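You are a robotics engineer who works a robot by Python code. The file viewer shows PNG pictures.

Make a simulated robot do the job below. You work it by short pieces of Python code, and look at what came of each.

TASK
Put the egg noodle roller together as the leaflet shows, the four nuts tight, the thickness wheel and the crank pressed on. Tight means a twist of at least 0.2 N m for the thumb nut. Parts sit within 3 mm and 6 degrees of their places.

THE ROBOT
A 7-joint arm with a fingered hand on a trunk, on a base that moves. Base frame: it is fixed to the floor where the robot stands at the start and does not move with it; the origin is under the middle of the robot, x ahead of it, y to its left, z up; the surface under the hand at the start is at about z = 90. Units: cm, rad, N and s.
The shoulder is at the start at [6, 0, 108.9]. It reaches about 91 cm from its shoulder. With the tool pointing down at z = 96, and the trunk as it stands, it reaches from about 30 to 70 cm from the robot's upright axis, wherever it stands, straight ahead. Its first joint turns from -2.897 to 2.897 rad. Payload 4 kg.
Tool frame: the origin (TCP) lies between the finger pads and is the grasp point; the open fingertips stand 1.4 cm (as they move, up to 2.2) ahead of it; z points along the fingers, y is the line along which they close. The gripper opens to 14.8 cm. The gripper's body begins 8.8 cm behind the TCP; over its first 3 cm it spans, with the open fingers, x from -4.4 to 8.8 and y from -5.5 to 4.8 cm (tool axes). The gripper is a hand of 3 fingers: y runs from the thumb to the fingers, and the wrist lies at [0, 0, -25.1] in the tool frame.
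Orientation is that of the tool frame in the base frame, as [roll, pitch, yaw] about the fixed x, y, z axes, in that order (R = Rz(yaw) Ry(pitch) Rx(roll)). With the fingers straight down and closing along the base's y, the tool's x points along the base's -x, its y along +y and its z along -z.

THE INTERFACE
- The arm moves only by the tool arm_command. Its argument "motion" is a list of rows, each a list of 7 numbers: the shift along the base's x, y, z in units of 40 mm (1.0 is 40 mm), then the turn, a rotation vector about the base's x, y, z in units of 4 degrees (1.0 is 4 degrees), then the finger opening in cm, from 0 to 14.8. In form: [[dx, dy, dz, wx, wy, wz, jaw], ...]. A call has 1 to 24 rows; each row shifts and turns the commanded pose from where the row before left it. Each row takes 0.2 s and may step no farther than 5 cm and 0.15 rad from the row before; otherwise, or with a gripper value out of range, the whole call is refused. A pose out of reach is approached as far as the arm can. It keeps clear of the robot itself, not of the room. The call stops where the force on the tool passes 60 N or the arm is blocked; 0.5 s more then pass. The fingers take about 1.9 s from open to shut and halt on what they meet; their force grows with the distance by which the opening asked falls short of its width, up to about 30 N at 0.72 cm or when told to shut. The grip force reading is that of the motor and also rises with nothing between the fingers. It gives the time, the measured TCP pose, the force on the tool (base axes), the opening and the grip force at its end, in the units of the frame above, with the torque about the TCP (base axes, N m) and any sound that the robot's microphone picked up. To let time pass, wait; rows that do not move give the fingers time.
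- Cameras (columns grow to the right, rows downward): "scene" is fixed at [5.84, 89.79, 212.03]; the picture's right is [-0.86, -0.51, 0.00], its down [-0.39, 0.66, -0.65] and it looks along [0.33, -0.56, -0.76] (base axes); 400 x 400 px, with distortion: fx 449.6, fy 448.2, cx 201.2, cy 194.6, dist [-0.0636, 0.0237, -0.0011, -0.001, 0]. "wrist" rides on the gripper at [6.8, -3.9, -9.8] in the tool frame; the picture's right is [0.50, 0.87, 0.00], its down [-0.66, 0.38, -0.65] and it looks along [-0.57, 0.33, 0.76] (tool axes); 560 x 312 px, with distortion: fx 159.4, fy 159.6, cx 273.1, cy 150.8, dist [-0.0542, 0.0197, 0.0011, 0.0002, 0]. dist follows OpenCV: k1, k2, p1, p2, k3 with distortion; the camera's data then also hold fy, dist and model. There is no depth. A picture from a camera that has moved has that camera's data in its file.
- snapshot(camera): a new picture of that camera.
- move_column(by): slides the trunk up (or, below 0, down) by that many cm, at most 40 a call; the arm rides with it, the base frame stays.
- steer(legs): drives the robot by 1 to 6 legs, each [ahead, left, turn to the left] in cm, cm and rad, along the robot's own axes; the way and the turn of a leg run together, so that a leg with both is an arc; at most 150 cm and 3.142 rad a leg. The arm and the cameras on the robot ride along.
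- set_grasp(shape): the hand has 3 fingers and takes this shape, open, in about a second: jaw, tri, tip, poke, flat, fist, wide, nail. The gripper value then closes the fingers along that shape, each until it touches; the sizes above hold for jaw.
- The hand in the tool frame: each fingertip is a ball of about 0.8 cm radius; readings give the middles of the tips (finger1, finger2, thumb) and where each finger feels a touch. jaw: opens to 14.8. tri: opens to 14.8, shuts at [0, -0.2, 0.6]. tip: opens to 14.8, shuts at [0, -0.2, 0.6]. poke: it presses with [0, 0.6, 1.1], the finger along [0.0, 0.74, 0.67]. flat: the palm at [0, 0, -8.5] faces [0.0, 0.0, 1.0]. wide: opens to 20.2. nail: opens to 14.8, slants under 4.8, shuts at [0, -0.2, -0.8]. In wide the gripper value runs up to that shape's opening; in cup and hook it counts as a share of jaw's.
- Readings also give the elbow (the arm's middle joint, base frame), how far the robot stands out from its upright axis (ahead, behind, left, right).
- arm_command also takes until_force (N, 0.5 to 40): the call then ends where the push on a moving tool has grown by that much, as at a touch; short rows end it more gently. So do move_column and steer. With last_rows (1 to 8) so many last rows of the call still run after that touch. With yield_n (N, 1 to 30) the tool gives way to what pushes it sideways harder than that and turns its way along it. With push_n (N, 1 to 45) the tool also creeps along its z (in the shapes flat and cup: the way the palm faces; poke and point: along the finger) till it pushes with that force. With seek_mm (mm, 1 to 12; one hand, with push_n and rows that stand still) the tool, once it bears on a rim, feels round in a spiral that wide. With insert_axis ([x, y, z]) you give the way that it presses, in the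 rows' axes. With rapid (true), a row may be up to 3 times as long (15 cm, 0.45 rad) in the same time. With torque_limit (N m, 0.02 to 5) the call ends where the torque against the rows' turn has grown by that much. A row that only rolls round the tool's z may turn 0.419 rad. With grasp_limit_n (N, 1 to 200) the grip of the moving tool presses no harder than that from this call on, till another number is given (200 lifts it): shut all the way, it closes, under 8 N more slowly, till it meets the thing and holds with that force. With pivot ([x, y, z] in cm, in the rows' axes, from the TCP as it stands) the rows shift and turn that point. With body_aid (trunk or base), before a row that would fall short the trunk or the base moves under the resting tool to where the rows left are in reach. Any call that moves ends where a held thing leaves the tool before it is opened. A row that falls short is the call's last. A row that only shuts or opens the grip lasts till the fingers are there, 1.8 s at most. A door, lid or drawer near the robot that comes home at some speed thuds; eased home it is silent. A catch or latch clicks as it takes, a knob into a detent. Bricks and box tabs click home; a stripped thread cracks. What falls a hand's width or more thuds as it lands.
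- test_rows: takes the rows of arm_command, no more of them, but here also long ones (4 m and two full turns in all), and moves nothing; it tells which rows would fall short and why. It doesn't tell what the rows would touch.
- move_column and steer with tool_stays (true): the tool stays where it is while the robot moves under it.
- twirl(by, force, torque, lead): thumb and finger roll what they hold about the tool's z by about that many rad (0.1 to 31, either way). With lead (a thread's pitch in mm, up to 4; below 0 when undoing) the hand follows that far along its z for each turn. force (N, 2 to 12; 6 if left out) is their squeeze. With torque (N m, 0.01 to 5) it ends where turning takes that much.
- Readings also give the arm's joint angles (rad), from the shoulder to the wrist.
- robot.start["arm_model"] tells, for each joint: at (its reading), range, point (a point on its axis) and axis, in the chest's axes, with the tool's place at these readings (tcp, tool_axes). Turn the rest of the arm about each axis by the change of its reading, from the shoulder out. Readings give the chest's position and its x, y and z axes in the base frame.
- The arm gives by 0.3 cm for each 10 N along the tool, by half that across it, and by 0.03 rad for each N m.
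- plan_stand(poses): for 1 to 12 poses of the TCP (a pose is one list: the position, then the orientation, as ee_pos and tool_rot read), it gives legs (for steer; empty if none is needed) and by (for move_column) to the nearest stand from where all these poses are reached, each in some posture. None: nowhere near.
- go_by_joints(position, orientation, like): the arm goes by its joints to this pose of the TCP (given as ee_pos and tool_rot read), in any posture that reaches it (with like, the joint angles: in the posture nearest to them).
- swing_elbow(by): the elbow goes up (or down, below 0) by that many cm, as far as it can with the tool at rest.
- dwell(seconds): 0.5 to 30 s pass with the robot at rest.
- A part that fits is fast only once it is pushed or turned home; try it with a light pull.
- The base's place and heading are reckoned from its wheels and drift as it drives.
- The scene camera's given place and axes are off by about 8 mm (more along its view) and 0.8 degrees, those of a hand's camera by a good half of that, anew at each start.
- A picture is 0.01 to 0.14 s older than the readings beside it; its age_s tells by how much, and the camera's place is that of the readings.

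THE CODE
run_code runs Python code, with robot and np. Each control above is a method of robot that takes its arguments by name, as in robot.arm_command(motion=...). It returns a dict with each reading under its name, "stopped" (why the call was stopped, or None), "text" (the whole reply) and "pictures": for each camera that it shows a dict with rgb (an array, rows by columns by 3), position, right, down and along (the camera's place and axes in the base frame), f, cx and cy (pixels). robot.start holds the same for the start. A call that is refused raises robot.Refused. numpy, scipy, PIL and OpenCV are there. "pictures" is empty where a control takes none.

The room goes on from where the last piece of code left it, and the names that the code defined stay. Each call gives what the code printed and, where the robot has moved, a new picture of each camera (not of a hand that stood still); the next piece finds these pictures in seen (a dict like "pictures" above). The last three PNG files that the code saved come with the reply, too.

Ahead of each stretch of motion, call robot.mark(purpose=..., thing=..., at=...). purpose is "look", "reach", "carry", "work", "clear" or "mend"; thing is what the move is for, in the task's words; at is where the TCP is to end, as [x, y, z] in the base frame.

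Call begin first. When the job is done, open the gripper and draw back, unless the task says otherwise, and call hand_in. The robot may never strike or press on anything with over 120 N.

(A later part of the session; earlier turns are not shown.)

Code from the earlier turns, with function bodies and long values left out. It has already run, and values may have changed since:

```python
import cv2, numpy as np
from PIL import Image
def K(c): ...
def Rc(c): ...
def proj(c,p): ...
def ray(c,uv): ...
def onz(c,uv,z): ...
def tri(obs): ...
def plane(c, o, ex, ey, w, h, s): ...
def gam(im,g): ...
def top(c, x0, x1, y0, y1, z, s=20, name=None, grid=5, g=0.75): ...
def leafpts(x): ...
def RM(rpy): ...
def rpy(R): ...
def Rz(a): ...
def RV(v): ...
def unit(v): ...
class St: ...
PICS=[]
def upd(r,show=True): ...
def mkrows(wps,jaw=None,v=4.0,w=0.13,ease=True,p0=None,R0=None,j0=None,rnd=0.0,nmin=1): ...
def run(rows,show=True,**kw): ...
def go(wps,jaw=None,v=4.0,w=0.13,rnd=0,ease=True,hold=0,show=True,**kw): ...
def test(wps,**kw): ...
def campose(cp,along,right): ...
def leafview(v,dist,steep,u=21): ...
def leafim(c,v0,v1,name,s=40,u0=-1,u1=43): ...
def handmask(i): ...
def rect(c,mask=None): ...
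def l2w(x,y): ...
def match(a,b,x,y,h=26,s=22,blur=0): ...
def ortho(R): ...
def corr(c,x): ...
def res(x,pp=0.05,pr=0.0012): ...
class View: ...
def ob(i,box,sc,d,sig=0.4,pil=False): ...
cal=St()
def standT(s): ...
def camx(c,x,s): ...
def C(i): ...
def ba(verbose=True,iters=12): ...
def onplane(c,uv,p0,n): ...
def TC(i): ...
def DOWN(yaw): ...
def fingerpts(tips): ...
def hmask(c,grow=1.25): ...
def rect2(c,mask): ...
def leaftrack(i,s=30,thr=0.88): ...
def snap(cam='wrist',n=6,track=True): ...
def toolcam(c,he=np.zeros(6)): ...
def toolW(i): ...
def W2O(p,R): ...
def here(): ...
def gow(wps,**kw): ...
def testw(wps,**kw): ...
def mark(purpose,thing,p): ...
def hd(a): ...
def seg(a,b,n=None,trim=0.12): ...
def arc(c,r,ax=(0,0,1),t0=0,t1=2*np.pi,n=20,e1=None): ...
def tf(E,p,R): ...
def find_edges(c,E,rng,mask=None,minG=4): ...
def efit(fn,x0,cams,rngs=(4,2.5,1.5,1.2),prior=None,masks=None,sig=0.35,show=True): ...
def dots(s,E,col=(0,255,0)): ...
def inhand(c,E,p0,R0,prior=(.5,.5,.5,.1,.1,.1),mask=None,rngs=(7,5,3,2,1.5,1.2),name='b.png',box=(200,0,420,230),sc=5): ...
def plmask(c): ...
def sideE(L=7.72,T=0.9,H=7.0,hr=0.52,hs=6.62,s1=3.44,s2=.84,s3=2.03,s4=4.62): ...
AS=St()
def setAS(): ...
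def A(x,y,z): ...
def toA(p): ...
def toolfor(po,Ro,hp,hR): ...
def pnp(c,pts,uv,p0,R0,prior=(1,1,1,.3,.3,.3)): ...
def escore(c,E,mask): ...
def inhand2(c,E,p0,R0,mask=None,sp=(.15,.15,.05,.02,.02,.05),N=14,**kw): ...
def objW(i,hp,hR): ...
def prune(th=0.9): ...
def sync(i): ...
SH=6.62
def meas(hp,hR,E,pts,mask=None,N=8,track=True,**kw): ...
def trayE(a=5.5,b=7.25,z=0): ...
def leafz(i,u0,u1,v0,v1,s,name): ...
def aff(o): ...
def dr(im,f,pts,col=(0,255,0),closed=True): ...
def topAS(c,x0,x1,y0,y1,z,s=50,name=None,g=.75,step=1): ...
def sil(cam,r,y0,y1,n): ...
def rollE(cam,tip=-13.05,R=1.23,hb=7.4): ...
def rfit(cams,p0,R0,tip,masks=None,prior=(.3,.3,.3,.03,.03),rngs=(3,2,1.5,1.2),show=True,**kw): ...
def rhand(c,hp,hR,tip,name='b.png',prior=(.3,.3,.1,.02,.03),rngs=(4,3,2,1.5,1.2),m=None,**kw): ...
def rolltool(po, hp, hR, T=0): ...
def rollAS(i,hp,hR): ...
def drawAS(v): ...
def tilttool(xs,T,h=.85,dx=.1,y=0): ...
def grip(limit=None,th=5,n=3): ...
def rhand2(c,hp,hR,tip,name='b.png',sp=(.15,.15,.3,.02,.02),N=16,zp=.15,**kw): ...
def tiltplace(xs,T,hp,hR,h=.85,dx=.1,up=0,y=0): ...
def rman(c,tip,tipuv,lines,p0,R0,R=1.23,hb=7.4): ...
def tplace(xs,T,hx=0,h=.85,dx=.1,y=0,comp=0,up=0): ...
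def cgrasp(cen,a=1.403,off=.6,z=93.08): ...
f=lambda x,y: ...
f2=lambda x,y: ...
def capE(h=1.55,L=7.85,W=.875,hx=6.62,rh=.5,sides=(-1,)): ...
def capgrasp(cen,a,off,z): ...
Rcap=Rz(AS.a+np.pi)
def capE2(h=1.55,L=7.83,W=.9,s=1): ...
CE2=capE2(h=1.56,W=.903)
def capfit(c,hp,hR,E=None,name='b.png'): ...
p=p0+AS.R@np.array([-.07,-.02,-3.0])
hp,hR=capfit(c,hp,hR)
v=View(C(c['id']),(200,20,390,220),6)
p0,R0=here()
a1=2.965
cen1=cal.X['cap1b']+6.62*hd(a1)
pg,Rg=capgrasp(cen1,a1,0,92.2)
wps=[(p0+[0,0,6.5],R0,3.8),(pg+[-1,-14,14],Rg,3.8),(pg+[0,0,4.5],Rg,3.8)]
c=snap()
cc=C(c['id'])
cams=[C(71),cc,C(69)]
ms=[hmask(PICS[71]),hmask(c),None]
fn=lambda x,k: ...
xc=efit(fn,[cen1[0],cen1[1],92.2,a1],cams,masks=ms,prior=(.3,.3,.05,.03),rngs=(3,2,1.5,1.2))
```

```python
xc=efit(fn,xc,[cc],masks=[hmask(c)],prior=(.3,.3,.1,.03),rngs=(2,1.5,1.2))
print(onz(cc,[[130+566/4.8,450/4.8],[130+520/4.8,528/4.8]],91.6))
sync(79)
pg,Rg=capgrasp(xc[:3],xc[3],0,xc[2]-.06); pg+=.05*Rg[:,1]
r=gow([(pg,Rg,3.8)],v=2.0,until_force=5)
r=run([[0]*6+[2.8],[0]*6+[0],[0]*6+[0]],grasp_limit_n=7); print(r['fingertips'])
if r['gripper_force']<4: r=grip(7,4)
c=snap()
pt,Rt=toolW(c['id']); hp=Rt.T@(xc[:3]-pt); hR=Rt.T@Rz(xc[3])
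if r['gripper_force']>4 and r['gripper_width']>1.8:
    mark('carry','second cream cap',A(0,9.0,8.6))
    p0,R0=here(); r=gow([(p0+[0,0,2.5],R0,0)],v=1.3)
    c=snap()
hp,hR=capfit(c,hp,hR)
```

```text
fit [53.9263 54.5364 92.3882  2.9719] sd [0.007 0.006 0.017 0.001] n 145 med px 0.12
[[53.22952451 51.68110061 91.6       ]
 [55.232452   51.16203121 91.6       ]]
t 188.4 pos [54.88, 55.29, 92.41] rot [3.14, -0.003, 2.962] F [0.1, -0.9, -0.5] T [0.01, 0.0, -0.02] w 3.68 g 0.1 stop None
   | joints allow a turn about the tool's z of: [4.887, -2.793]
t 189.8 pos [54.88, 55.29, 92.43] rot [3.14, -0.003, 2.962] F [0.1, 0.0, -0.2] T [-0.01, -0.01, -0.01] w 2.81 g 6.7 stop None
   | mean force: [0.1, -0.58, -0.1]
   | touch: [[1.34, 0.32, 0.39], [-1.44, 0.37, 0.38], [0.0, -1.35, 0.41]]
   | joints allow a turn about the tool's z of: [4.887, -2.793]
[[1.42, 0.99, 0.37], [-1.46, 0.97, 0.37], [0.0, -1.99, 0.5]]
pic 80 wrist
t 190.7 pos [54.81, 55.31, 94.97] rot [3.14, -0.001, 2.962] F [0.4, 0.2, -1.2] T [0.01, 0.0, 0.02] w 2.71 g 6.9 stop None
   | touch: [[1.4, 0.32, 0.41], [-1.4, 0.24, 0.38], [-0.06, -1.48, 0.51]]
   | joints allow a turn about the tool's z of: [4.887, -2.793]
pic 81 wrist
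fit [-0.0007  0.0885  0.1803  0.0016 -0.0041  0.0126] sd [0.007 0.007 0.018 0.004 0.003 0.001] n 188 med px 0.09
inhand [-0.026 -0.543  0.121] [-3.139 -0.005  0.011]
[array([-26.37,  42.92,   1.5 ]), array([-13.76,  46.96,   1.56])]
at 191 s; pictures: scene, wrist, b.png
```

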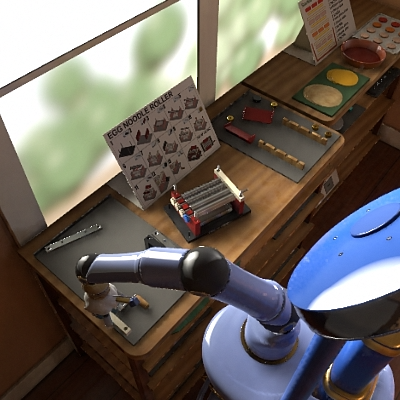

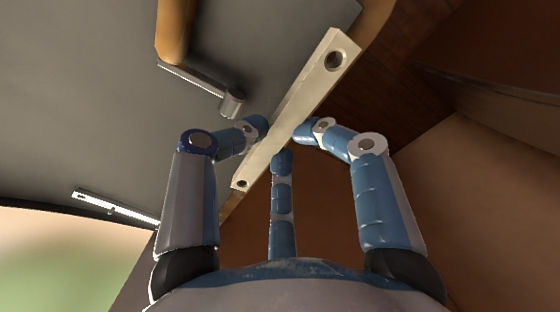

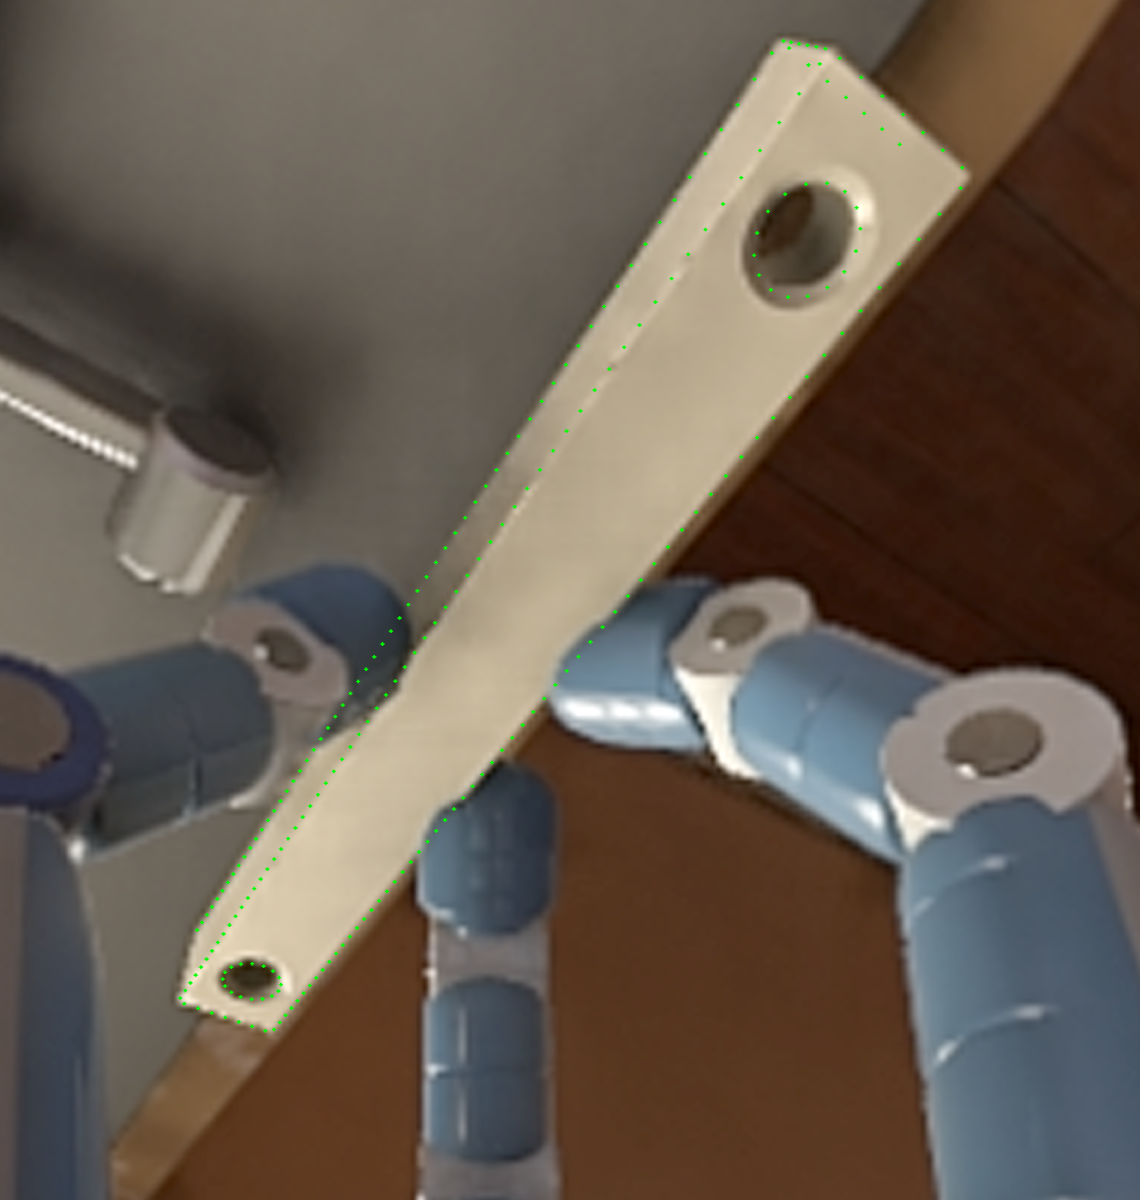

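```python
sync(81)
p0,R0=here()
p,R=toolfor(A(0,AS.hy,13.0),Rcap,hp,hR)
wps=[(p0+[0,-3,9],R0),(p+[0,14,2],R),(p+[0,2,1.5],R),(p,R)]
testw(wps)
r=gow(wps,v=3.8,w=.13,rnd=2.0)
c=snap(); leaftrack(c['id']); ba(False,iters=6); prune(); setAS()
hp,hR=capfit(c,hp,hR)
drawAS(View(C(c['id']),(130,0,420,240),4.8)).save('a.png')
```

```text
every row is in reach
fingertips at the last pose, as now bent (base frame): [[54.3, 15.0, 104.5], [56.7, 13.7, 104.5], [54.1, 11.7, 104.4]]
t 194.1 pos [54.93, 13.47, 104.74] rot [3.138, -0.007, 2.661] F [-0.3, 0.3, -1.3] T [-0.01, -0.03, 0.01] w 2.72 g 6.8 stop None
   | touch: [[1.46, 0.16, 0.4], [-1.35, 0.3, 0.46], [0.02, -1.54, 0.58]]
   | joints allow a turn about the tool's z of: [5.411, -1.222]
pic 82 wrist
leaf 82 49 [ 0.08 -0.13]
he [-0.5413  0.1182 -0.1573 -0.0046 -0.0062 -0.0066] sd [0.0184 0.0327 0.0331 0.0004 0.0005 0.0005]
sc [ 0.1925  0.3797  0.0366 -0.0009  0.0144  0.0001] chi 331.9 1750 prior 125.0 tips [ 2.1  1.  -2.4  0.2 -1.4 -1.4 -0.7 -0.4 -1.2  1.3 -0.9 -1.8]
{1: array([-0.3179, -0.0522,  0.0016]), 2: array([-0.3092, -0.1077,  0.004 ]), 3: array([-0.4434, -0.0487,  0.0043])}
pruned 0
AS [50.486  5.667 91.665] -0.4938 hx 6.626 hy 8.517 top 102.21
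fit [-0.0131 -0.008   0.027   0.0039 -0.0035 -0.0193] sd [0.007 0.006 0.018 0.004 0.003 0.001] n 184 med px 0.08
inhand [-0.039 -0.551  0.148] [-3.135 -0.009 -0.009]
[array([-6.71,  8.12, 11.34]), array([ 6.53,  8.44, 11.36])]
at 194 s; pictures: scene, wrist, b.png, a.png
```

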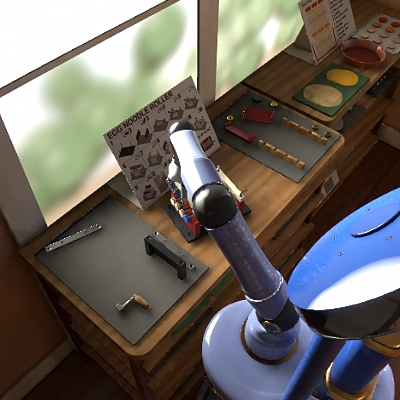

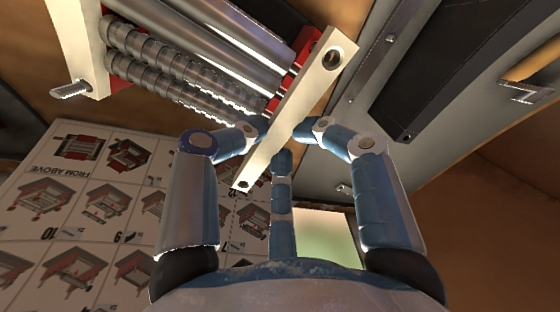

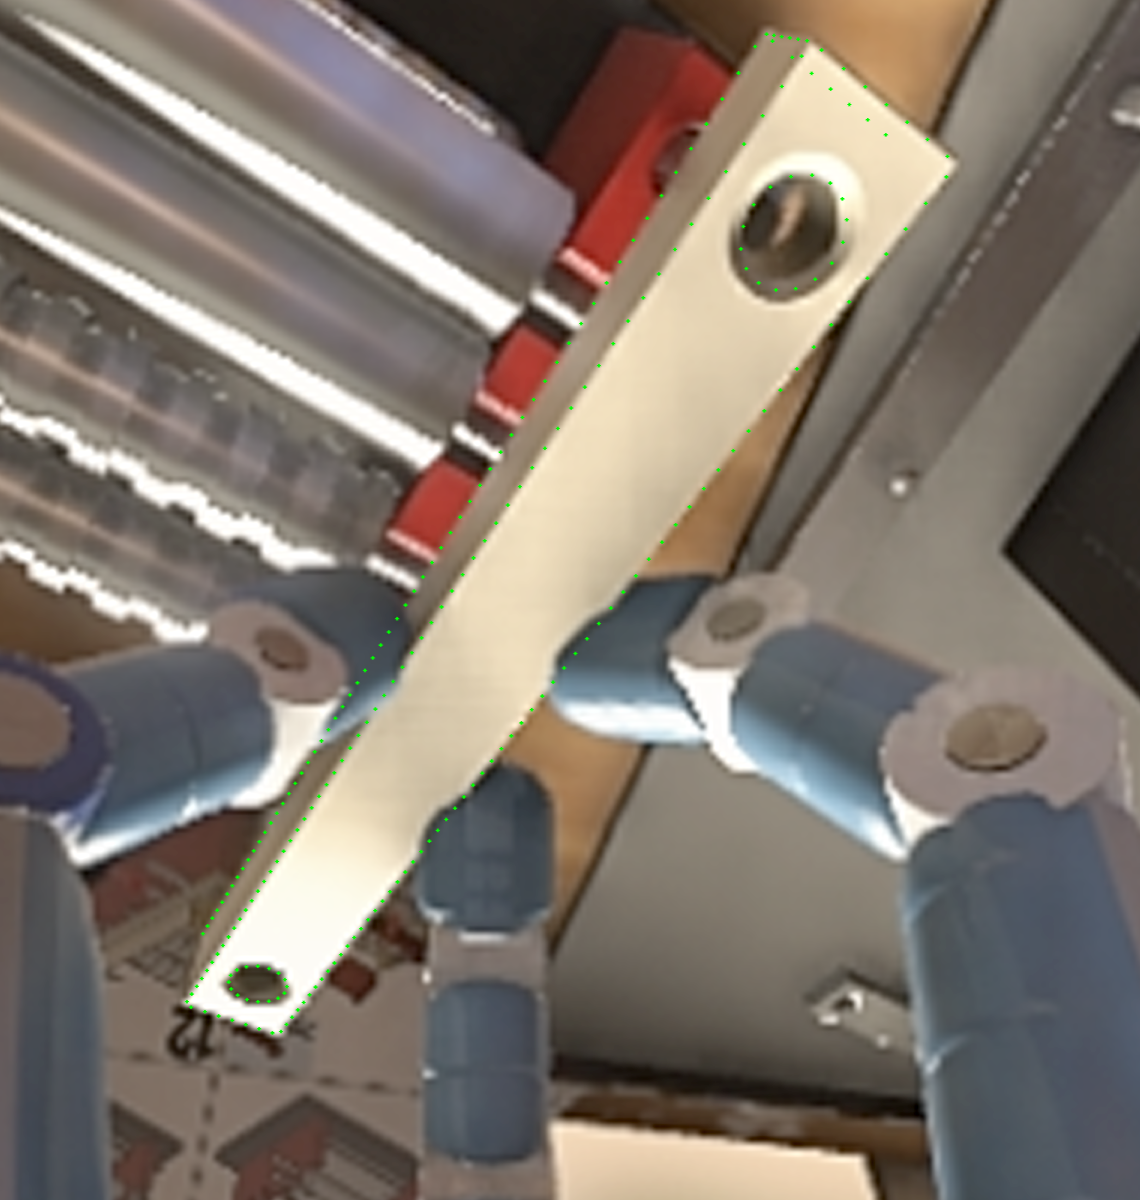

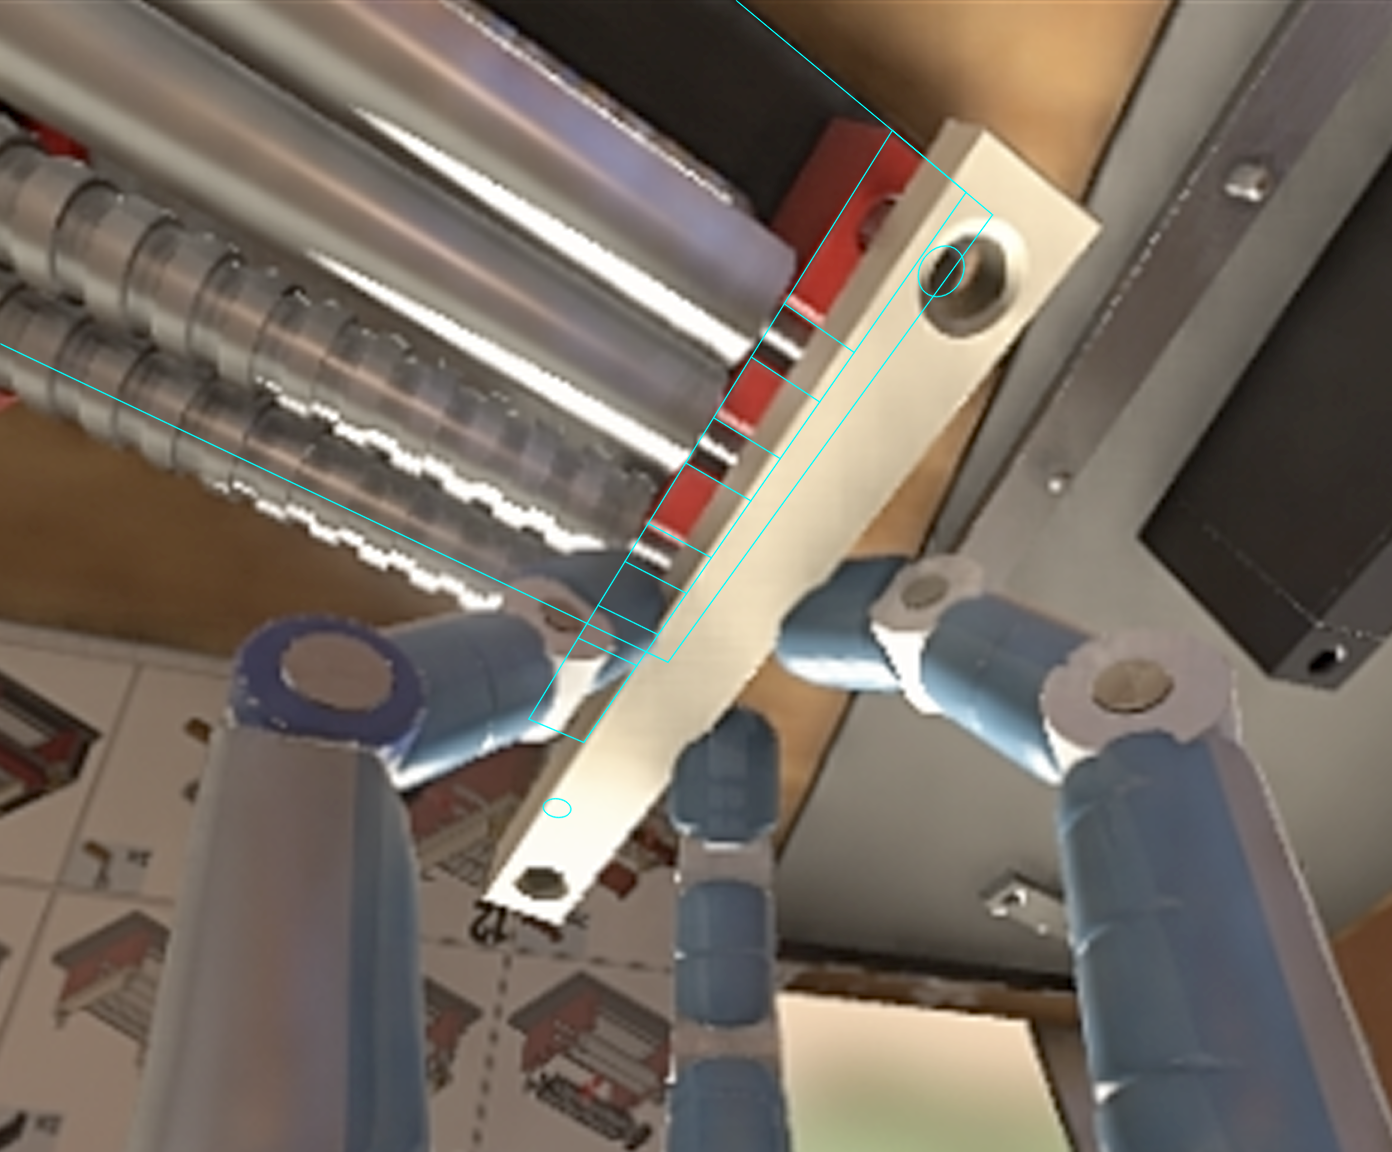

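```python
sync(82)
p1,R=toolfor(A(0,AS.hy,10.6+1.56+.45),Rcap,hp,hR)
p2=p1-[0,0,1.0]
r=gow([(p1,R),(p2,R)],v=.45,w=.04,until_force=2.5,ease=False)
c=snap(); hp,hR=capfit(c,hp,hR)
```

```text
t 195.2 pos [55.3, 13.62, 103.67] rot [3.137, -0.007, 2.637] F [-0.4, 0.2, -1.6] T [-0.01, 0.0, 0.0] w 2.72 g 7.0 stop None
   | touch: [[1.47, 0.14, 0.39], [-1.45, 0.29, 0.31], [0.02, -1.51, 0.52]]
   | joints allow a turn about the tool's z of: [5.411, -1.222]
pic 83 wrist
fit [-0.0006 -0.0009 -0.0043 -0.001   0.0018 -0.0008] sd [0.007 0.006 0.017 0.004 0.003 0.001] n 187 med px 0.08
inhand [-0.039 -0.552  0.144] [-3.136 -0.007 -0.009]
[array([-6.61,  8.56, 10.3 ]), array([ 6.63,  8.6 , 10.29])]
at 195 s; pictures: scene, wrist, b.png
```

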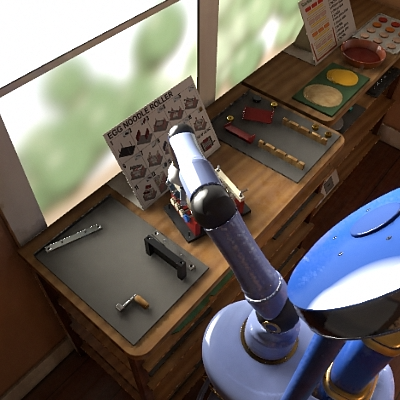

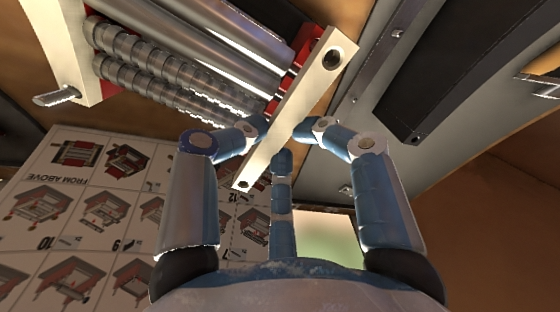

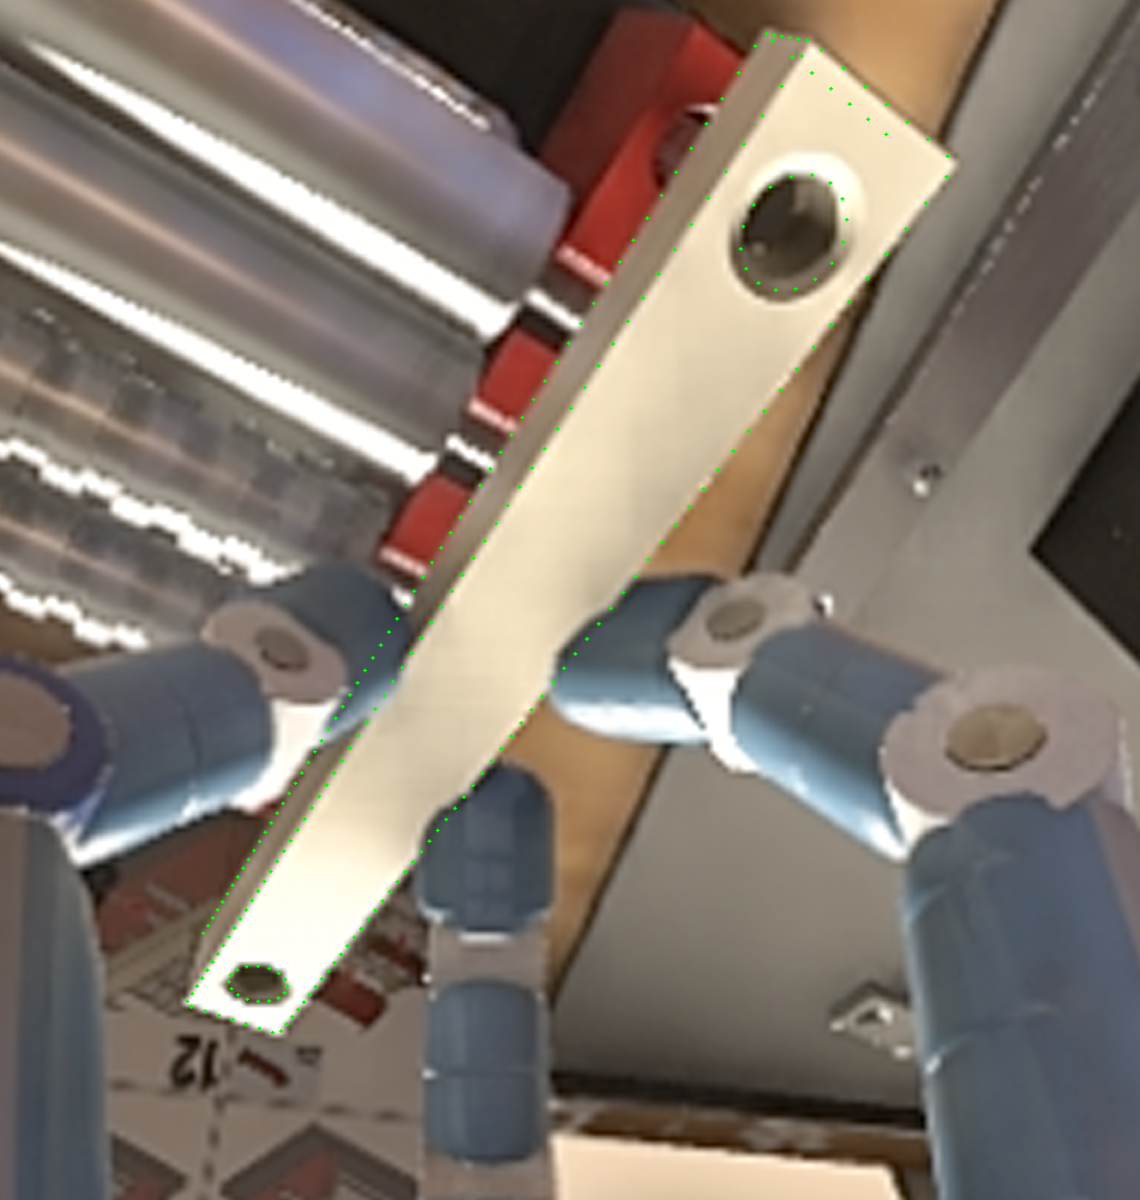

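```python
p0,R0=here()
p=p0+AS.R@np.array([0,-.04,-3.05])
r=gow([(p,R0)],v=1.2,until_force=4)
c=snap(); hp,hR=capfit(c,hp,hR,name=None)
po,Ro=objW(c['id'],hp,hR)
if toA(po)[2]<9.6:
    mark('clear','second cream cap',here()[0]+[0,0,6])
    r=run([[0]*6+[3.2],[0,0,.02,0,0,0,3.8],[0,0,.02,0,0,0,3.8]])
    c=snap()
View(C(c['id']),(200,20,390,220),6).dots(tf(CE2,A(0,AS.hy,SH+1.56),Rcap)).save('a.png')
```

```text
t 197.0 pos [55.25, 13.74, 100.66] rot [3.136, -0.004, 2.633] F [-0.9, -0.3, -0.8] T [0.0, 0.01, -0.04] w 2.74 g 6.6 stop None
   | touch: [[1.45, 0.28, 0.43], [-1.39, 0.32, 0.38], [-0.01, -1.46, 0.52]]
   | joints allow a turn about the tool's z of: [5.411, -1.222]
pic 84 wrist
fit [ 0.0281 -0.0002  0.0304  0.0049 -0.0228  0.0042] sd [0.007 0.006 0.017 0.004 0.003 0.001] n 185 med px 0.11
inhand [-0.011 -0.552  0.174] [-3.131 -0.03  -0.005]
[array([-6.45,  8.59,  7.04]), array([6.79, 8.55, 7.36])]
t 198.7 pos [55.15, 13.83, 100.72] rot [3.134, -0.006, 2.637] F [0.2, 0.1, -0.3] T [0.0, -0.02, 0.01] w 3.84 g 0.0 stop None
   | joints allow a turn about the tool's z of: [5.411, -1.222]
pic 85 wrist
at 199 s; pictures: scene, wrist, a.png
```

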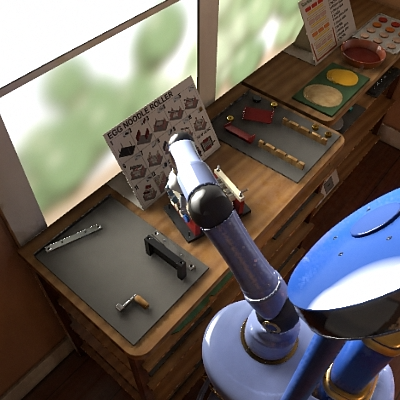

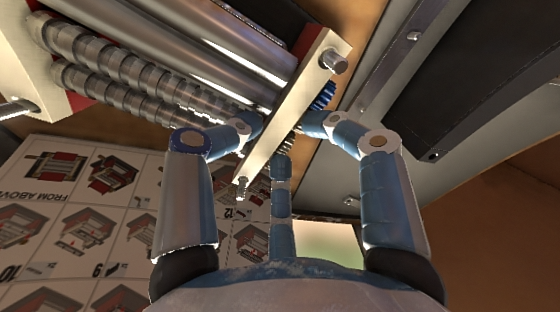

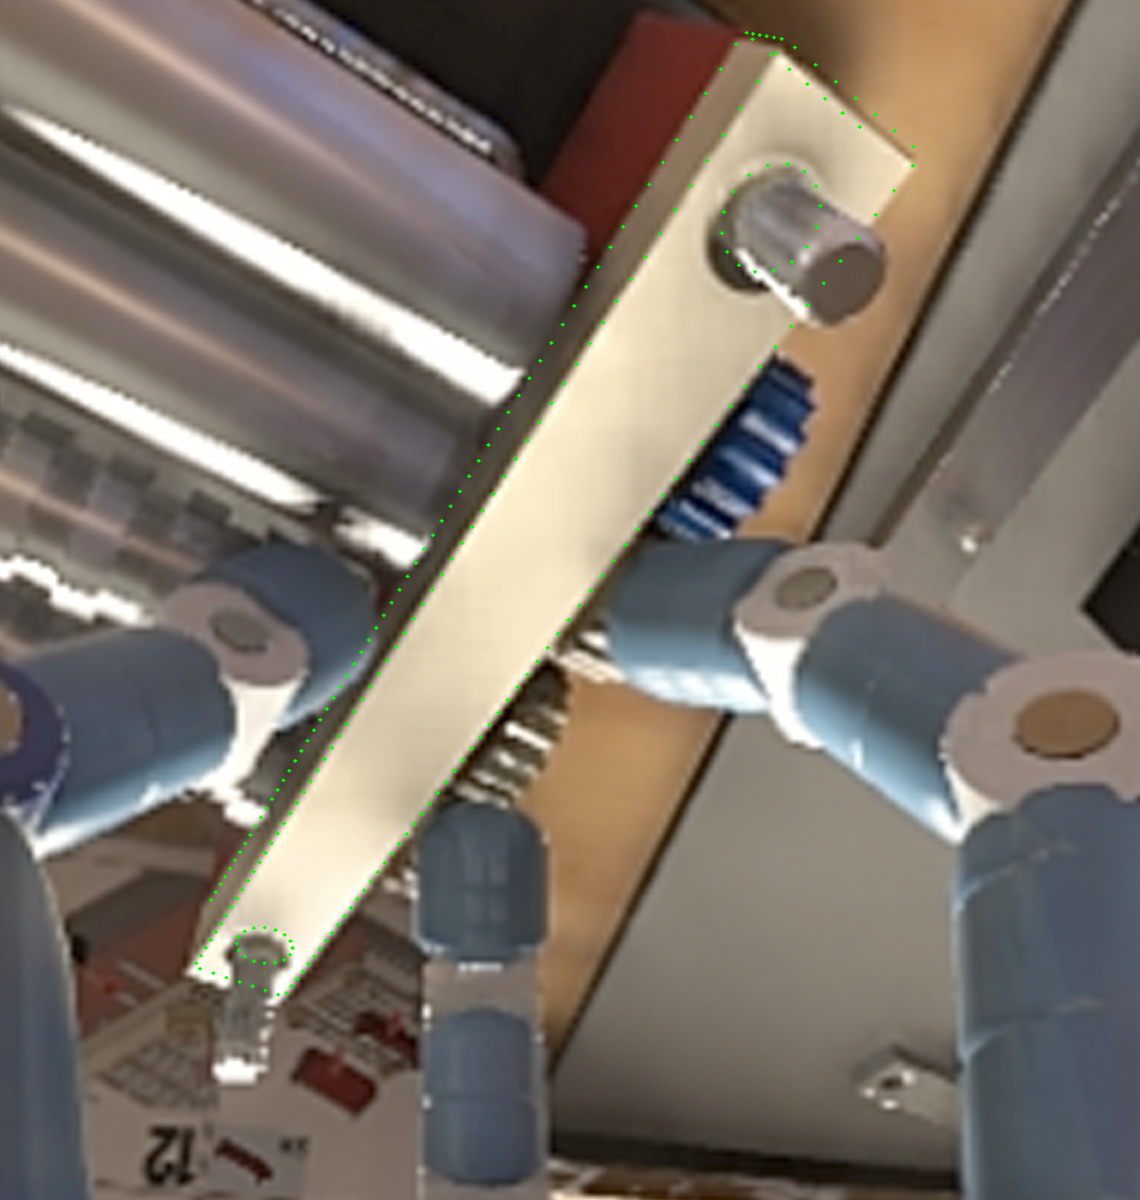

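```python
ob(82,(130,0),4.8,dict(gb=(1327,657)))
gc=(cal.X['gn']+cal.X['gb'])/2; d=cal.X['gb']-cal.X['gn']; ga=np.arctan2(d[1],d[0]); print(gc,ga)
def guardlines(v,gc,Rg_,L=7.8,wb=1.3,wf=1.2,H=8.2,col=(0,255,0)):
    P=lambda x,y,z:gc+Rg_@np.array([x,y,z])
    for z in(0,-H): v.line([P(-L,-wb,z),P(L,-wb,z),P(L,wf,z),P(-L,wf,z)],col,True)
    for x in(-L,L):
        for y in(-wb,wf): v.line([P(x,y,0),P(x,y,-H)],col)
    for s in(-1,1): v.circ(P(s*6.63,0,0),.35,col=col)
    return v
guardlines(View(C(85),(340,0,560,220),6,g=.5),gc,Rz(ga)).save('a.png')
guardlines(View(C(72),(220,130,380,260),8,g=.5),gc,Rz(ga)).save('b.png')
guardlines(View(C(69),(135,220,200,295),16,g=.6),gc,Rz(ga)).save('c.png')
```

```text
[50.79802496 30.87573753 98.8254831 ] -0.16270746901660016
at 199 s; pictures: a.png, b.png, c.png
```

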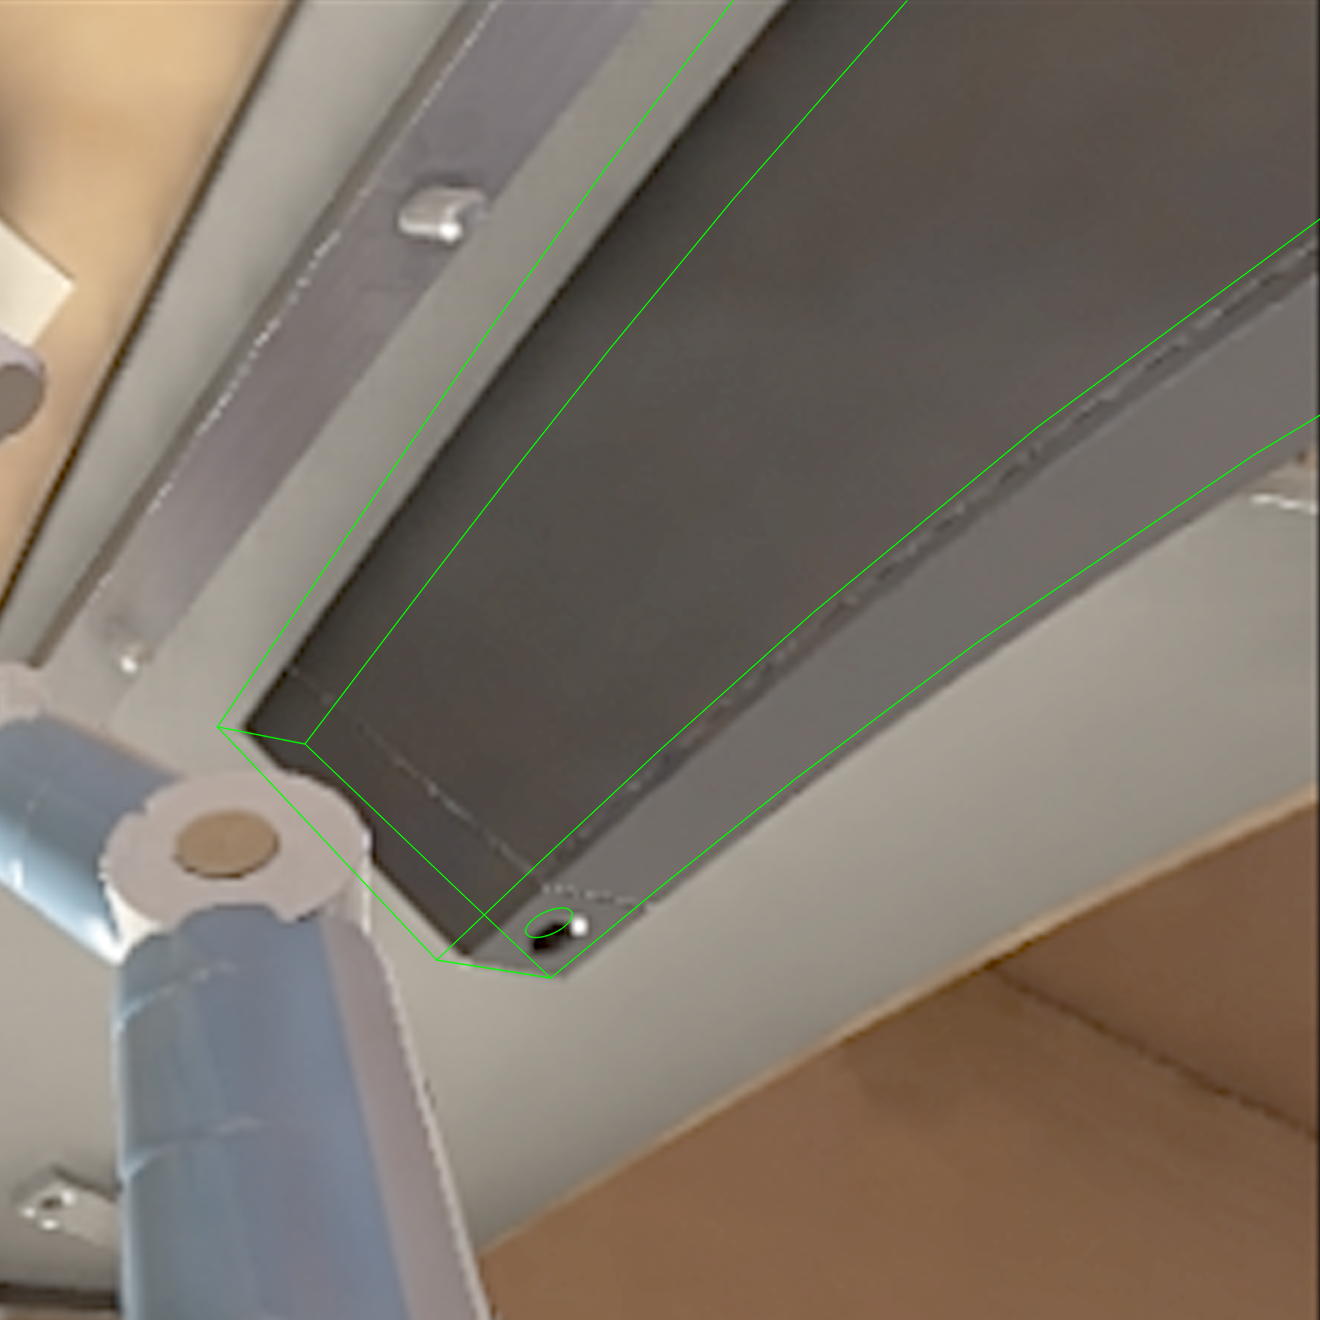

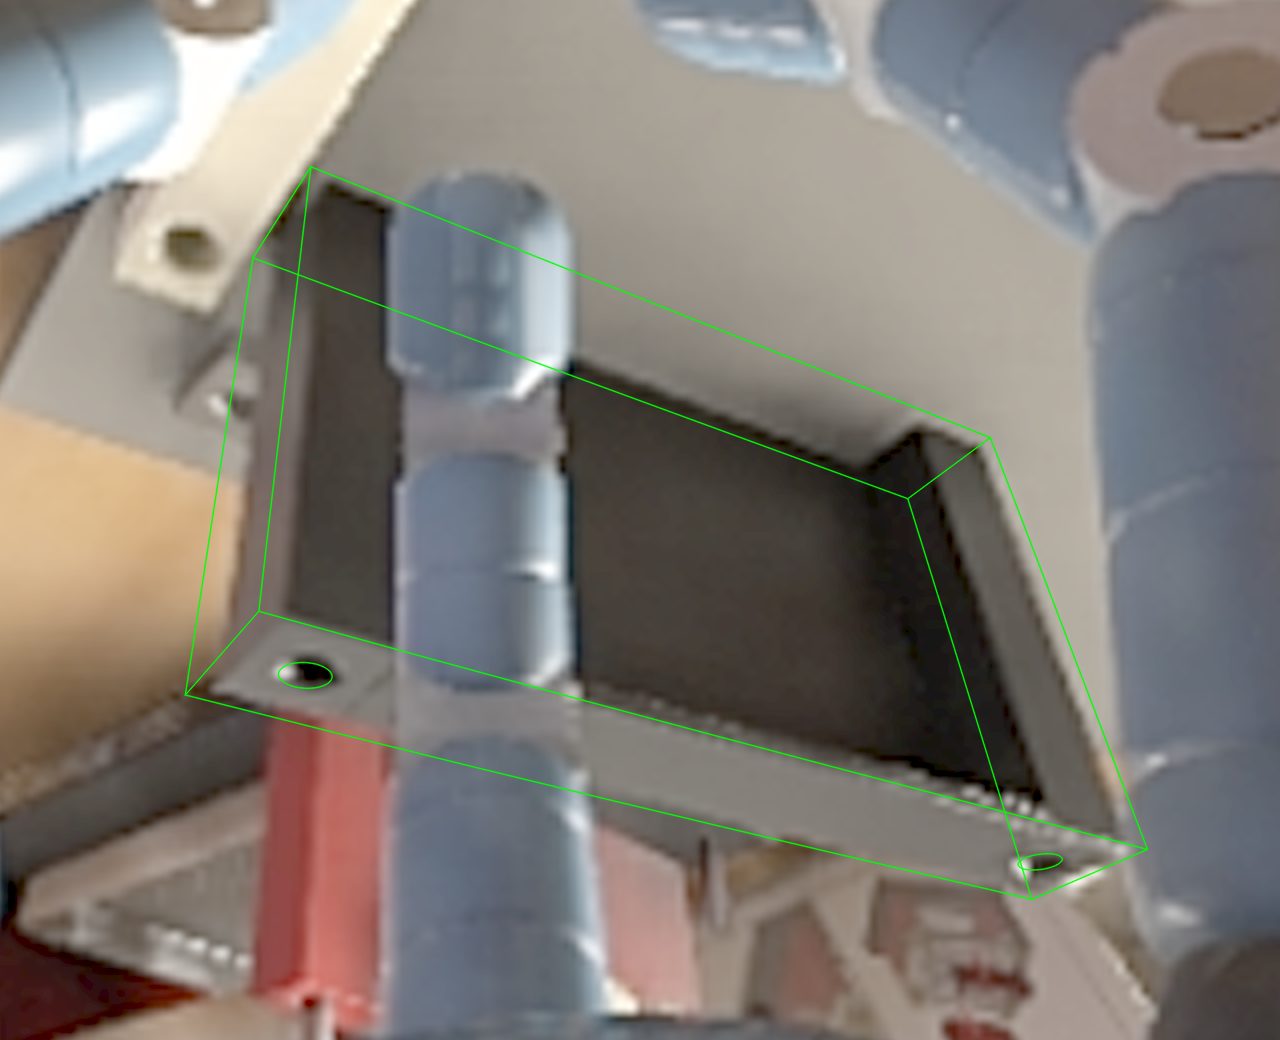

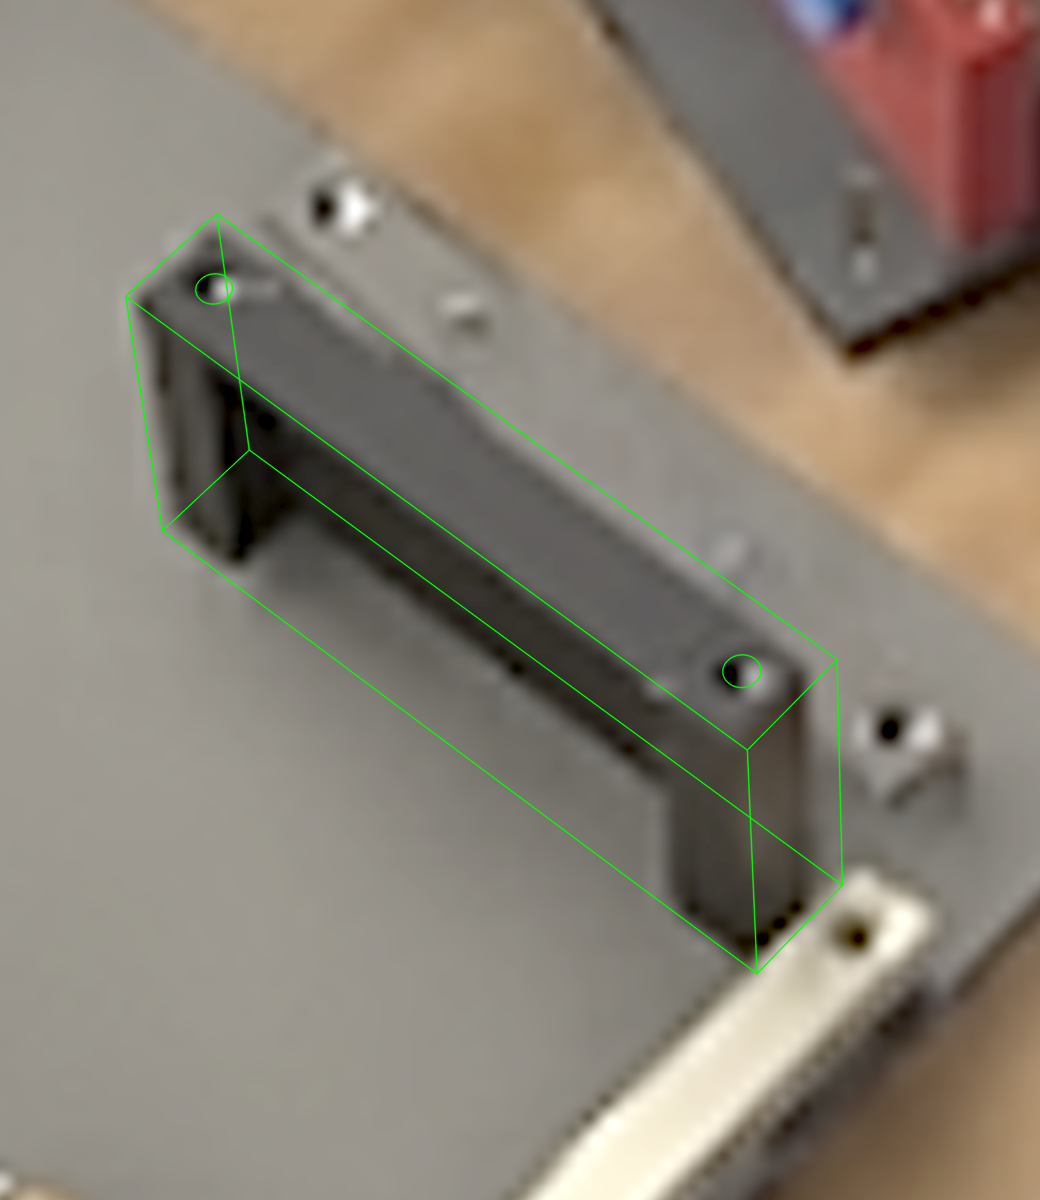

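```python
def crops(ids,P,half=14,sc=9,g=.6,draw=None,name='a.png',cols=5):
    ims=[];boxes={}
    for i in ids:
        c_=C(i); u=proj(c_,P); 
        if not(0<u[0]<c_['rgb'].shape[1] and 0<u[1]<c_['rgb'].shape[0]) or (np.array(P)-c_['position'])@c_['along']<0: continue
        b=(int(u[0])-half,int(u[1])-half,int(u[0])+half,int(u[1])+half); v=View(c_,b,sc,g)
        if draw: draw(v)
        cv2.putText(v.im,str(i),(3,14),0,.5,(255,255,0),1); ims.append(v.im); boxes[i]=b
    while len(ims)%cols: ims.append(np.zeros_like(ims[0]))
    Image.fromarray(np.vstack([np.hstack(ims[k:k+cols]) for k in range(0,len(ims),cols)])).save(name); return boxes
def pin(x,y=11.1,h=2,r=.28):
    def d(v): v.circ(A(x,y,0),r); v.circ(A(x,y,h),r,col=(255,0,0))
    return d
crops([2,7,21,27,31,32,33,34,35,43,44,45,49,51,54,58,59,66,67,71,75,82],A(6.63,11.1,1),draw=pin(6.63),name='a.png')
crops([2,7,14,15,16,20,21,25,26,27,31,33,35,43,45,70,71,72,75,76,77,69],A(-6.63,11.1,1),draw=pin(-6.63),name='b.png');
```

```text
at 199 s; pictures: a.png, b.png
```

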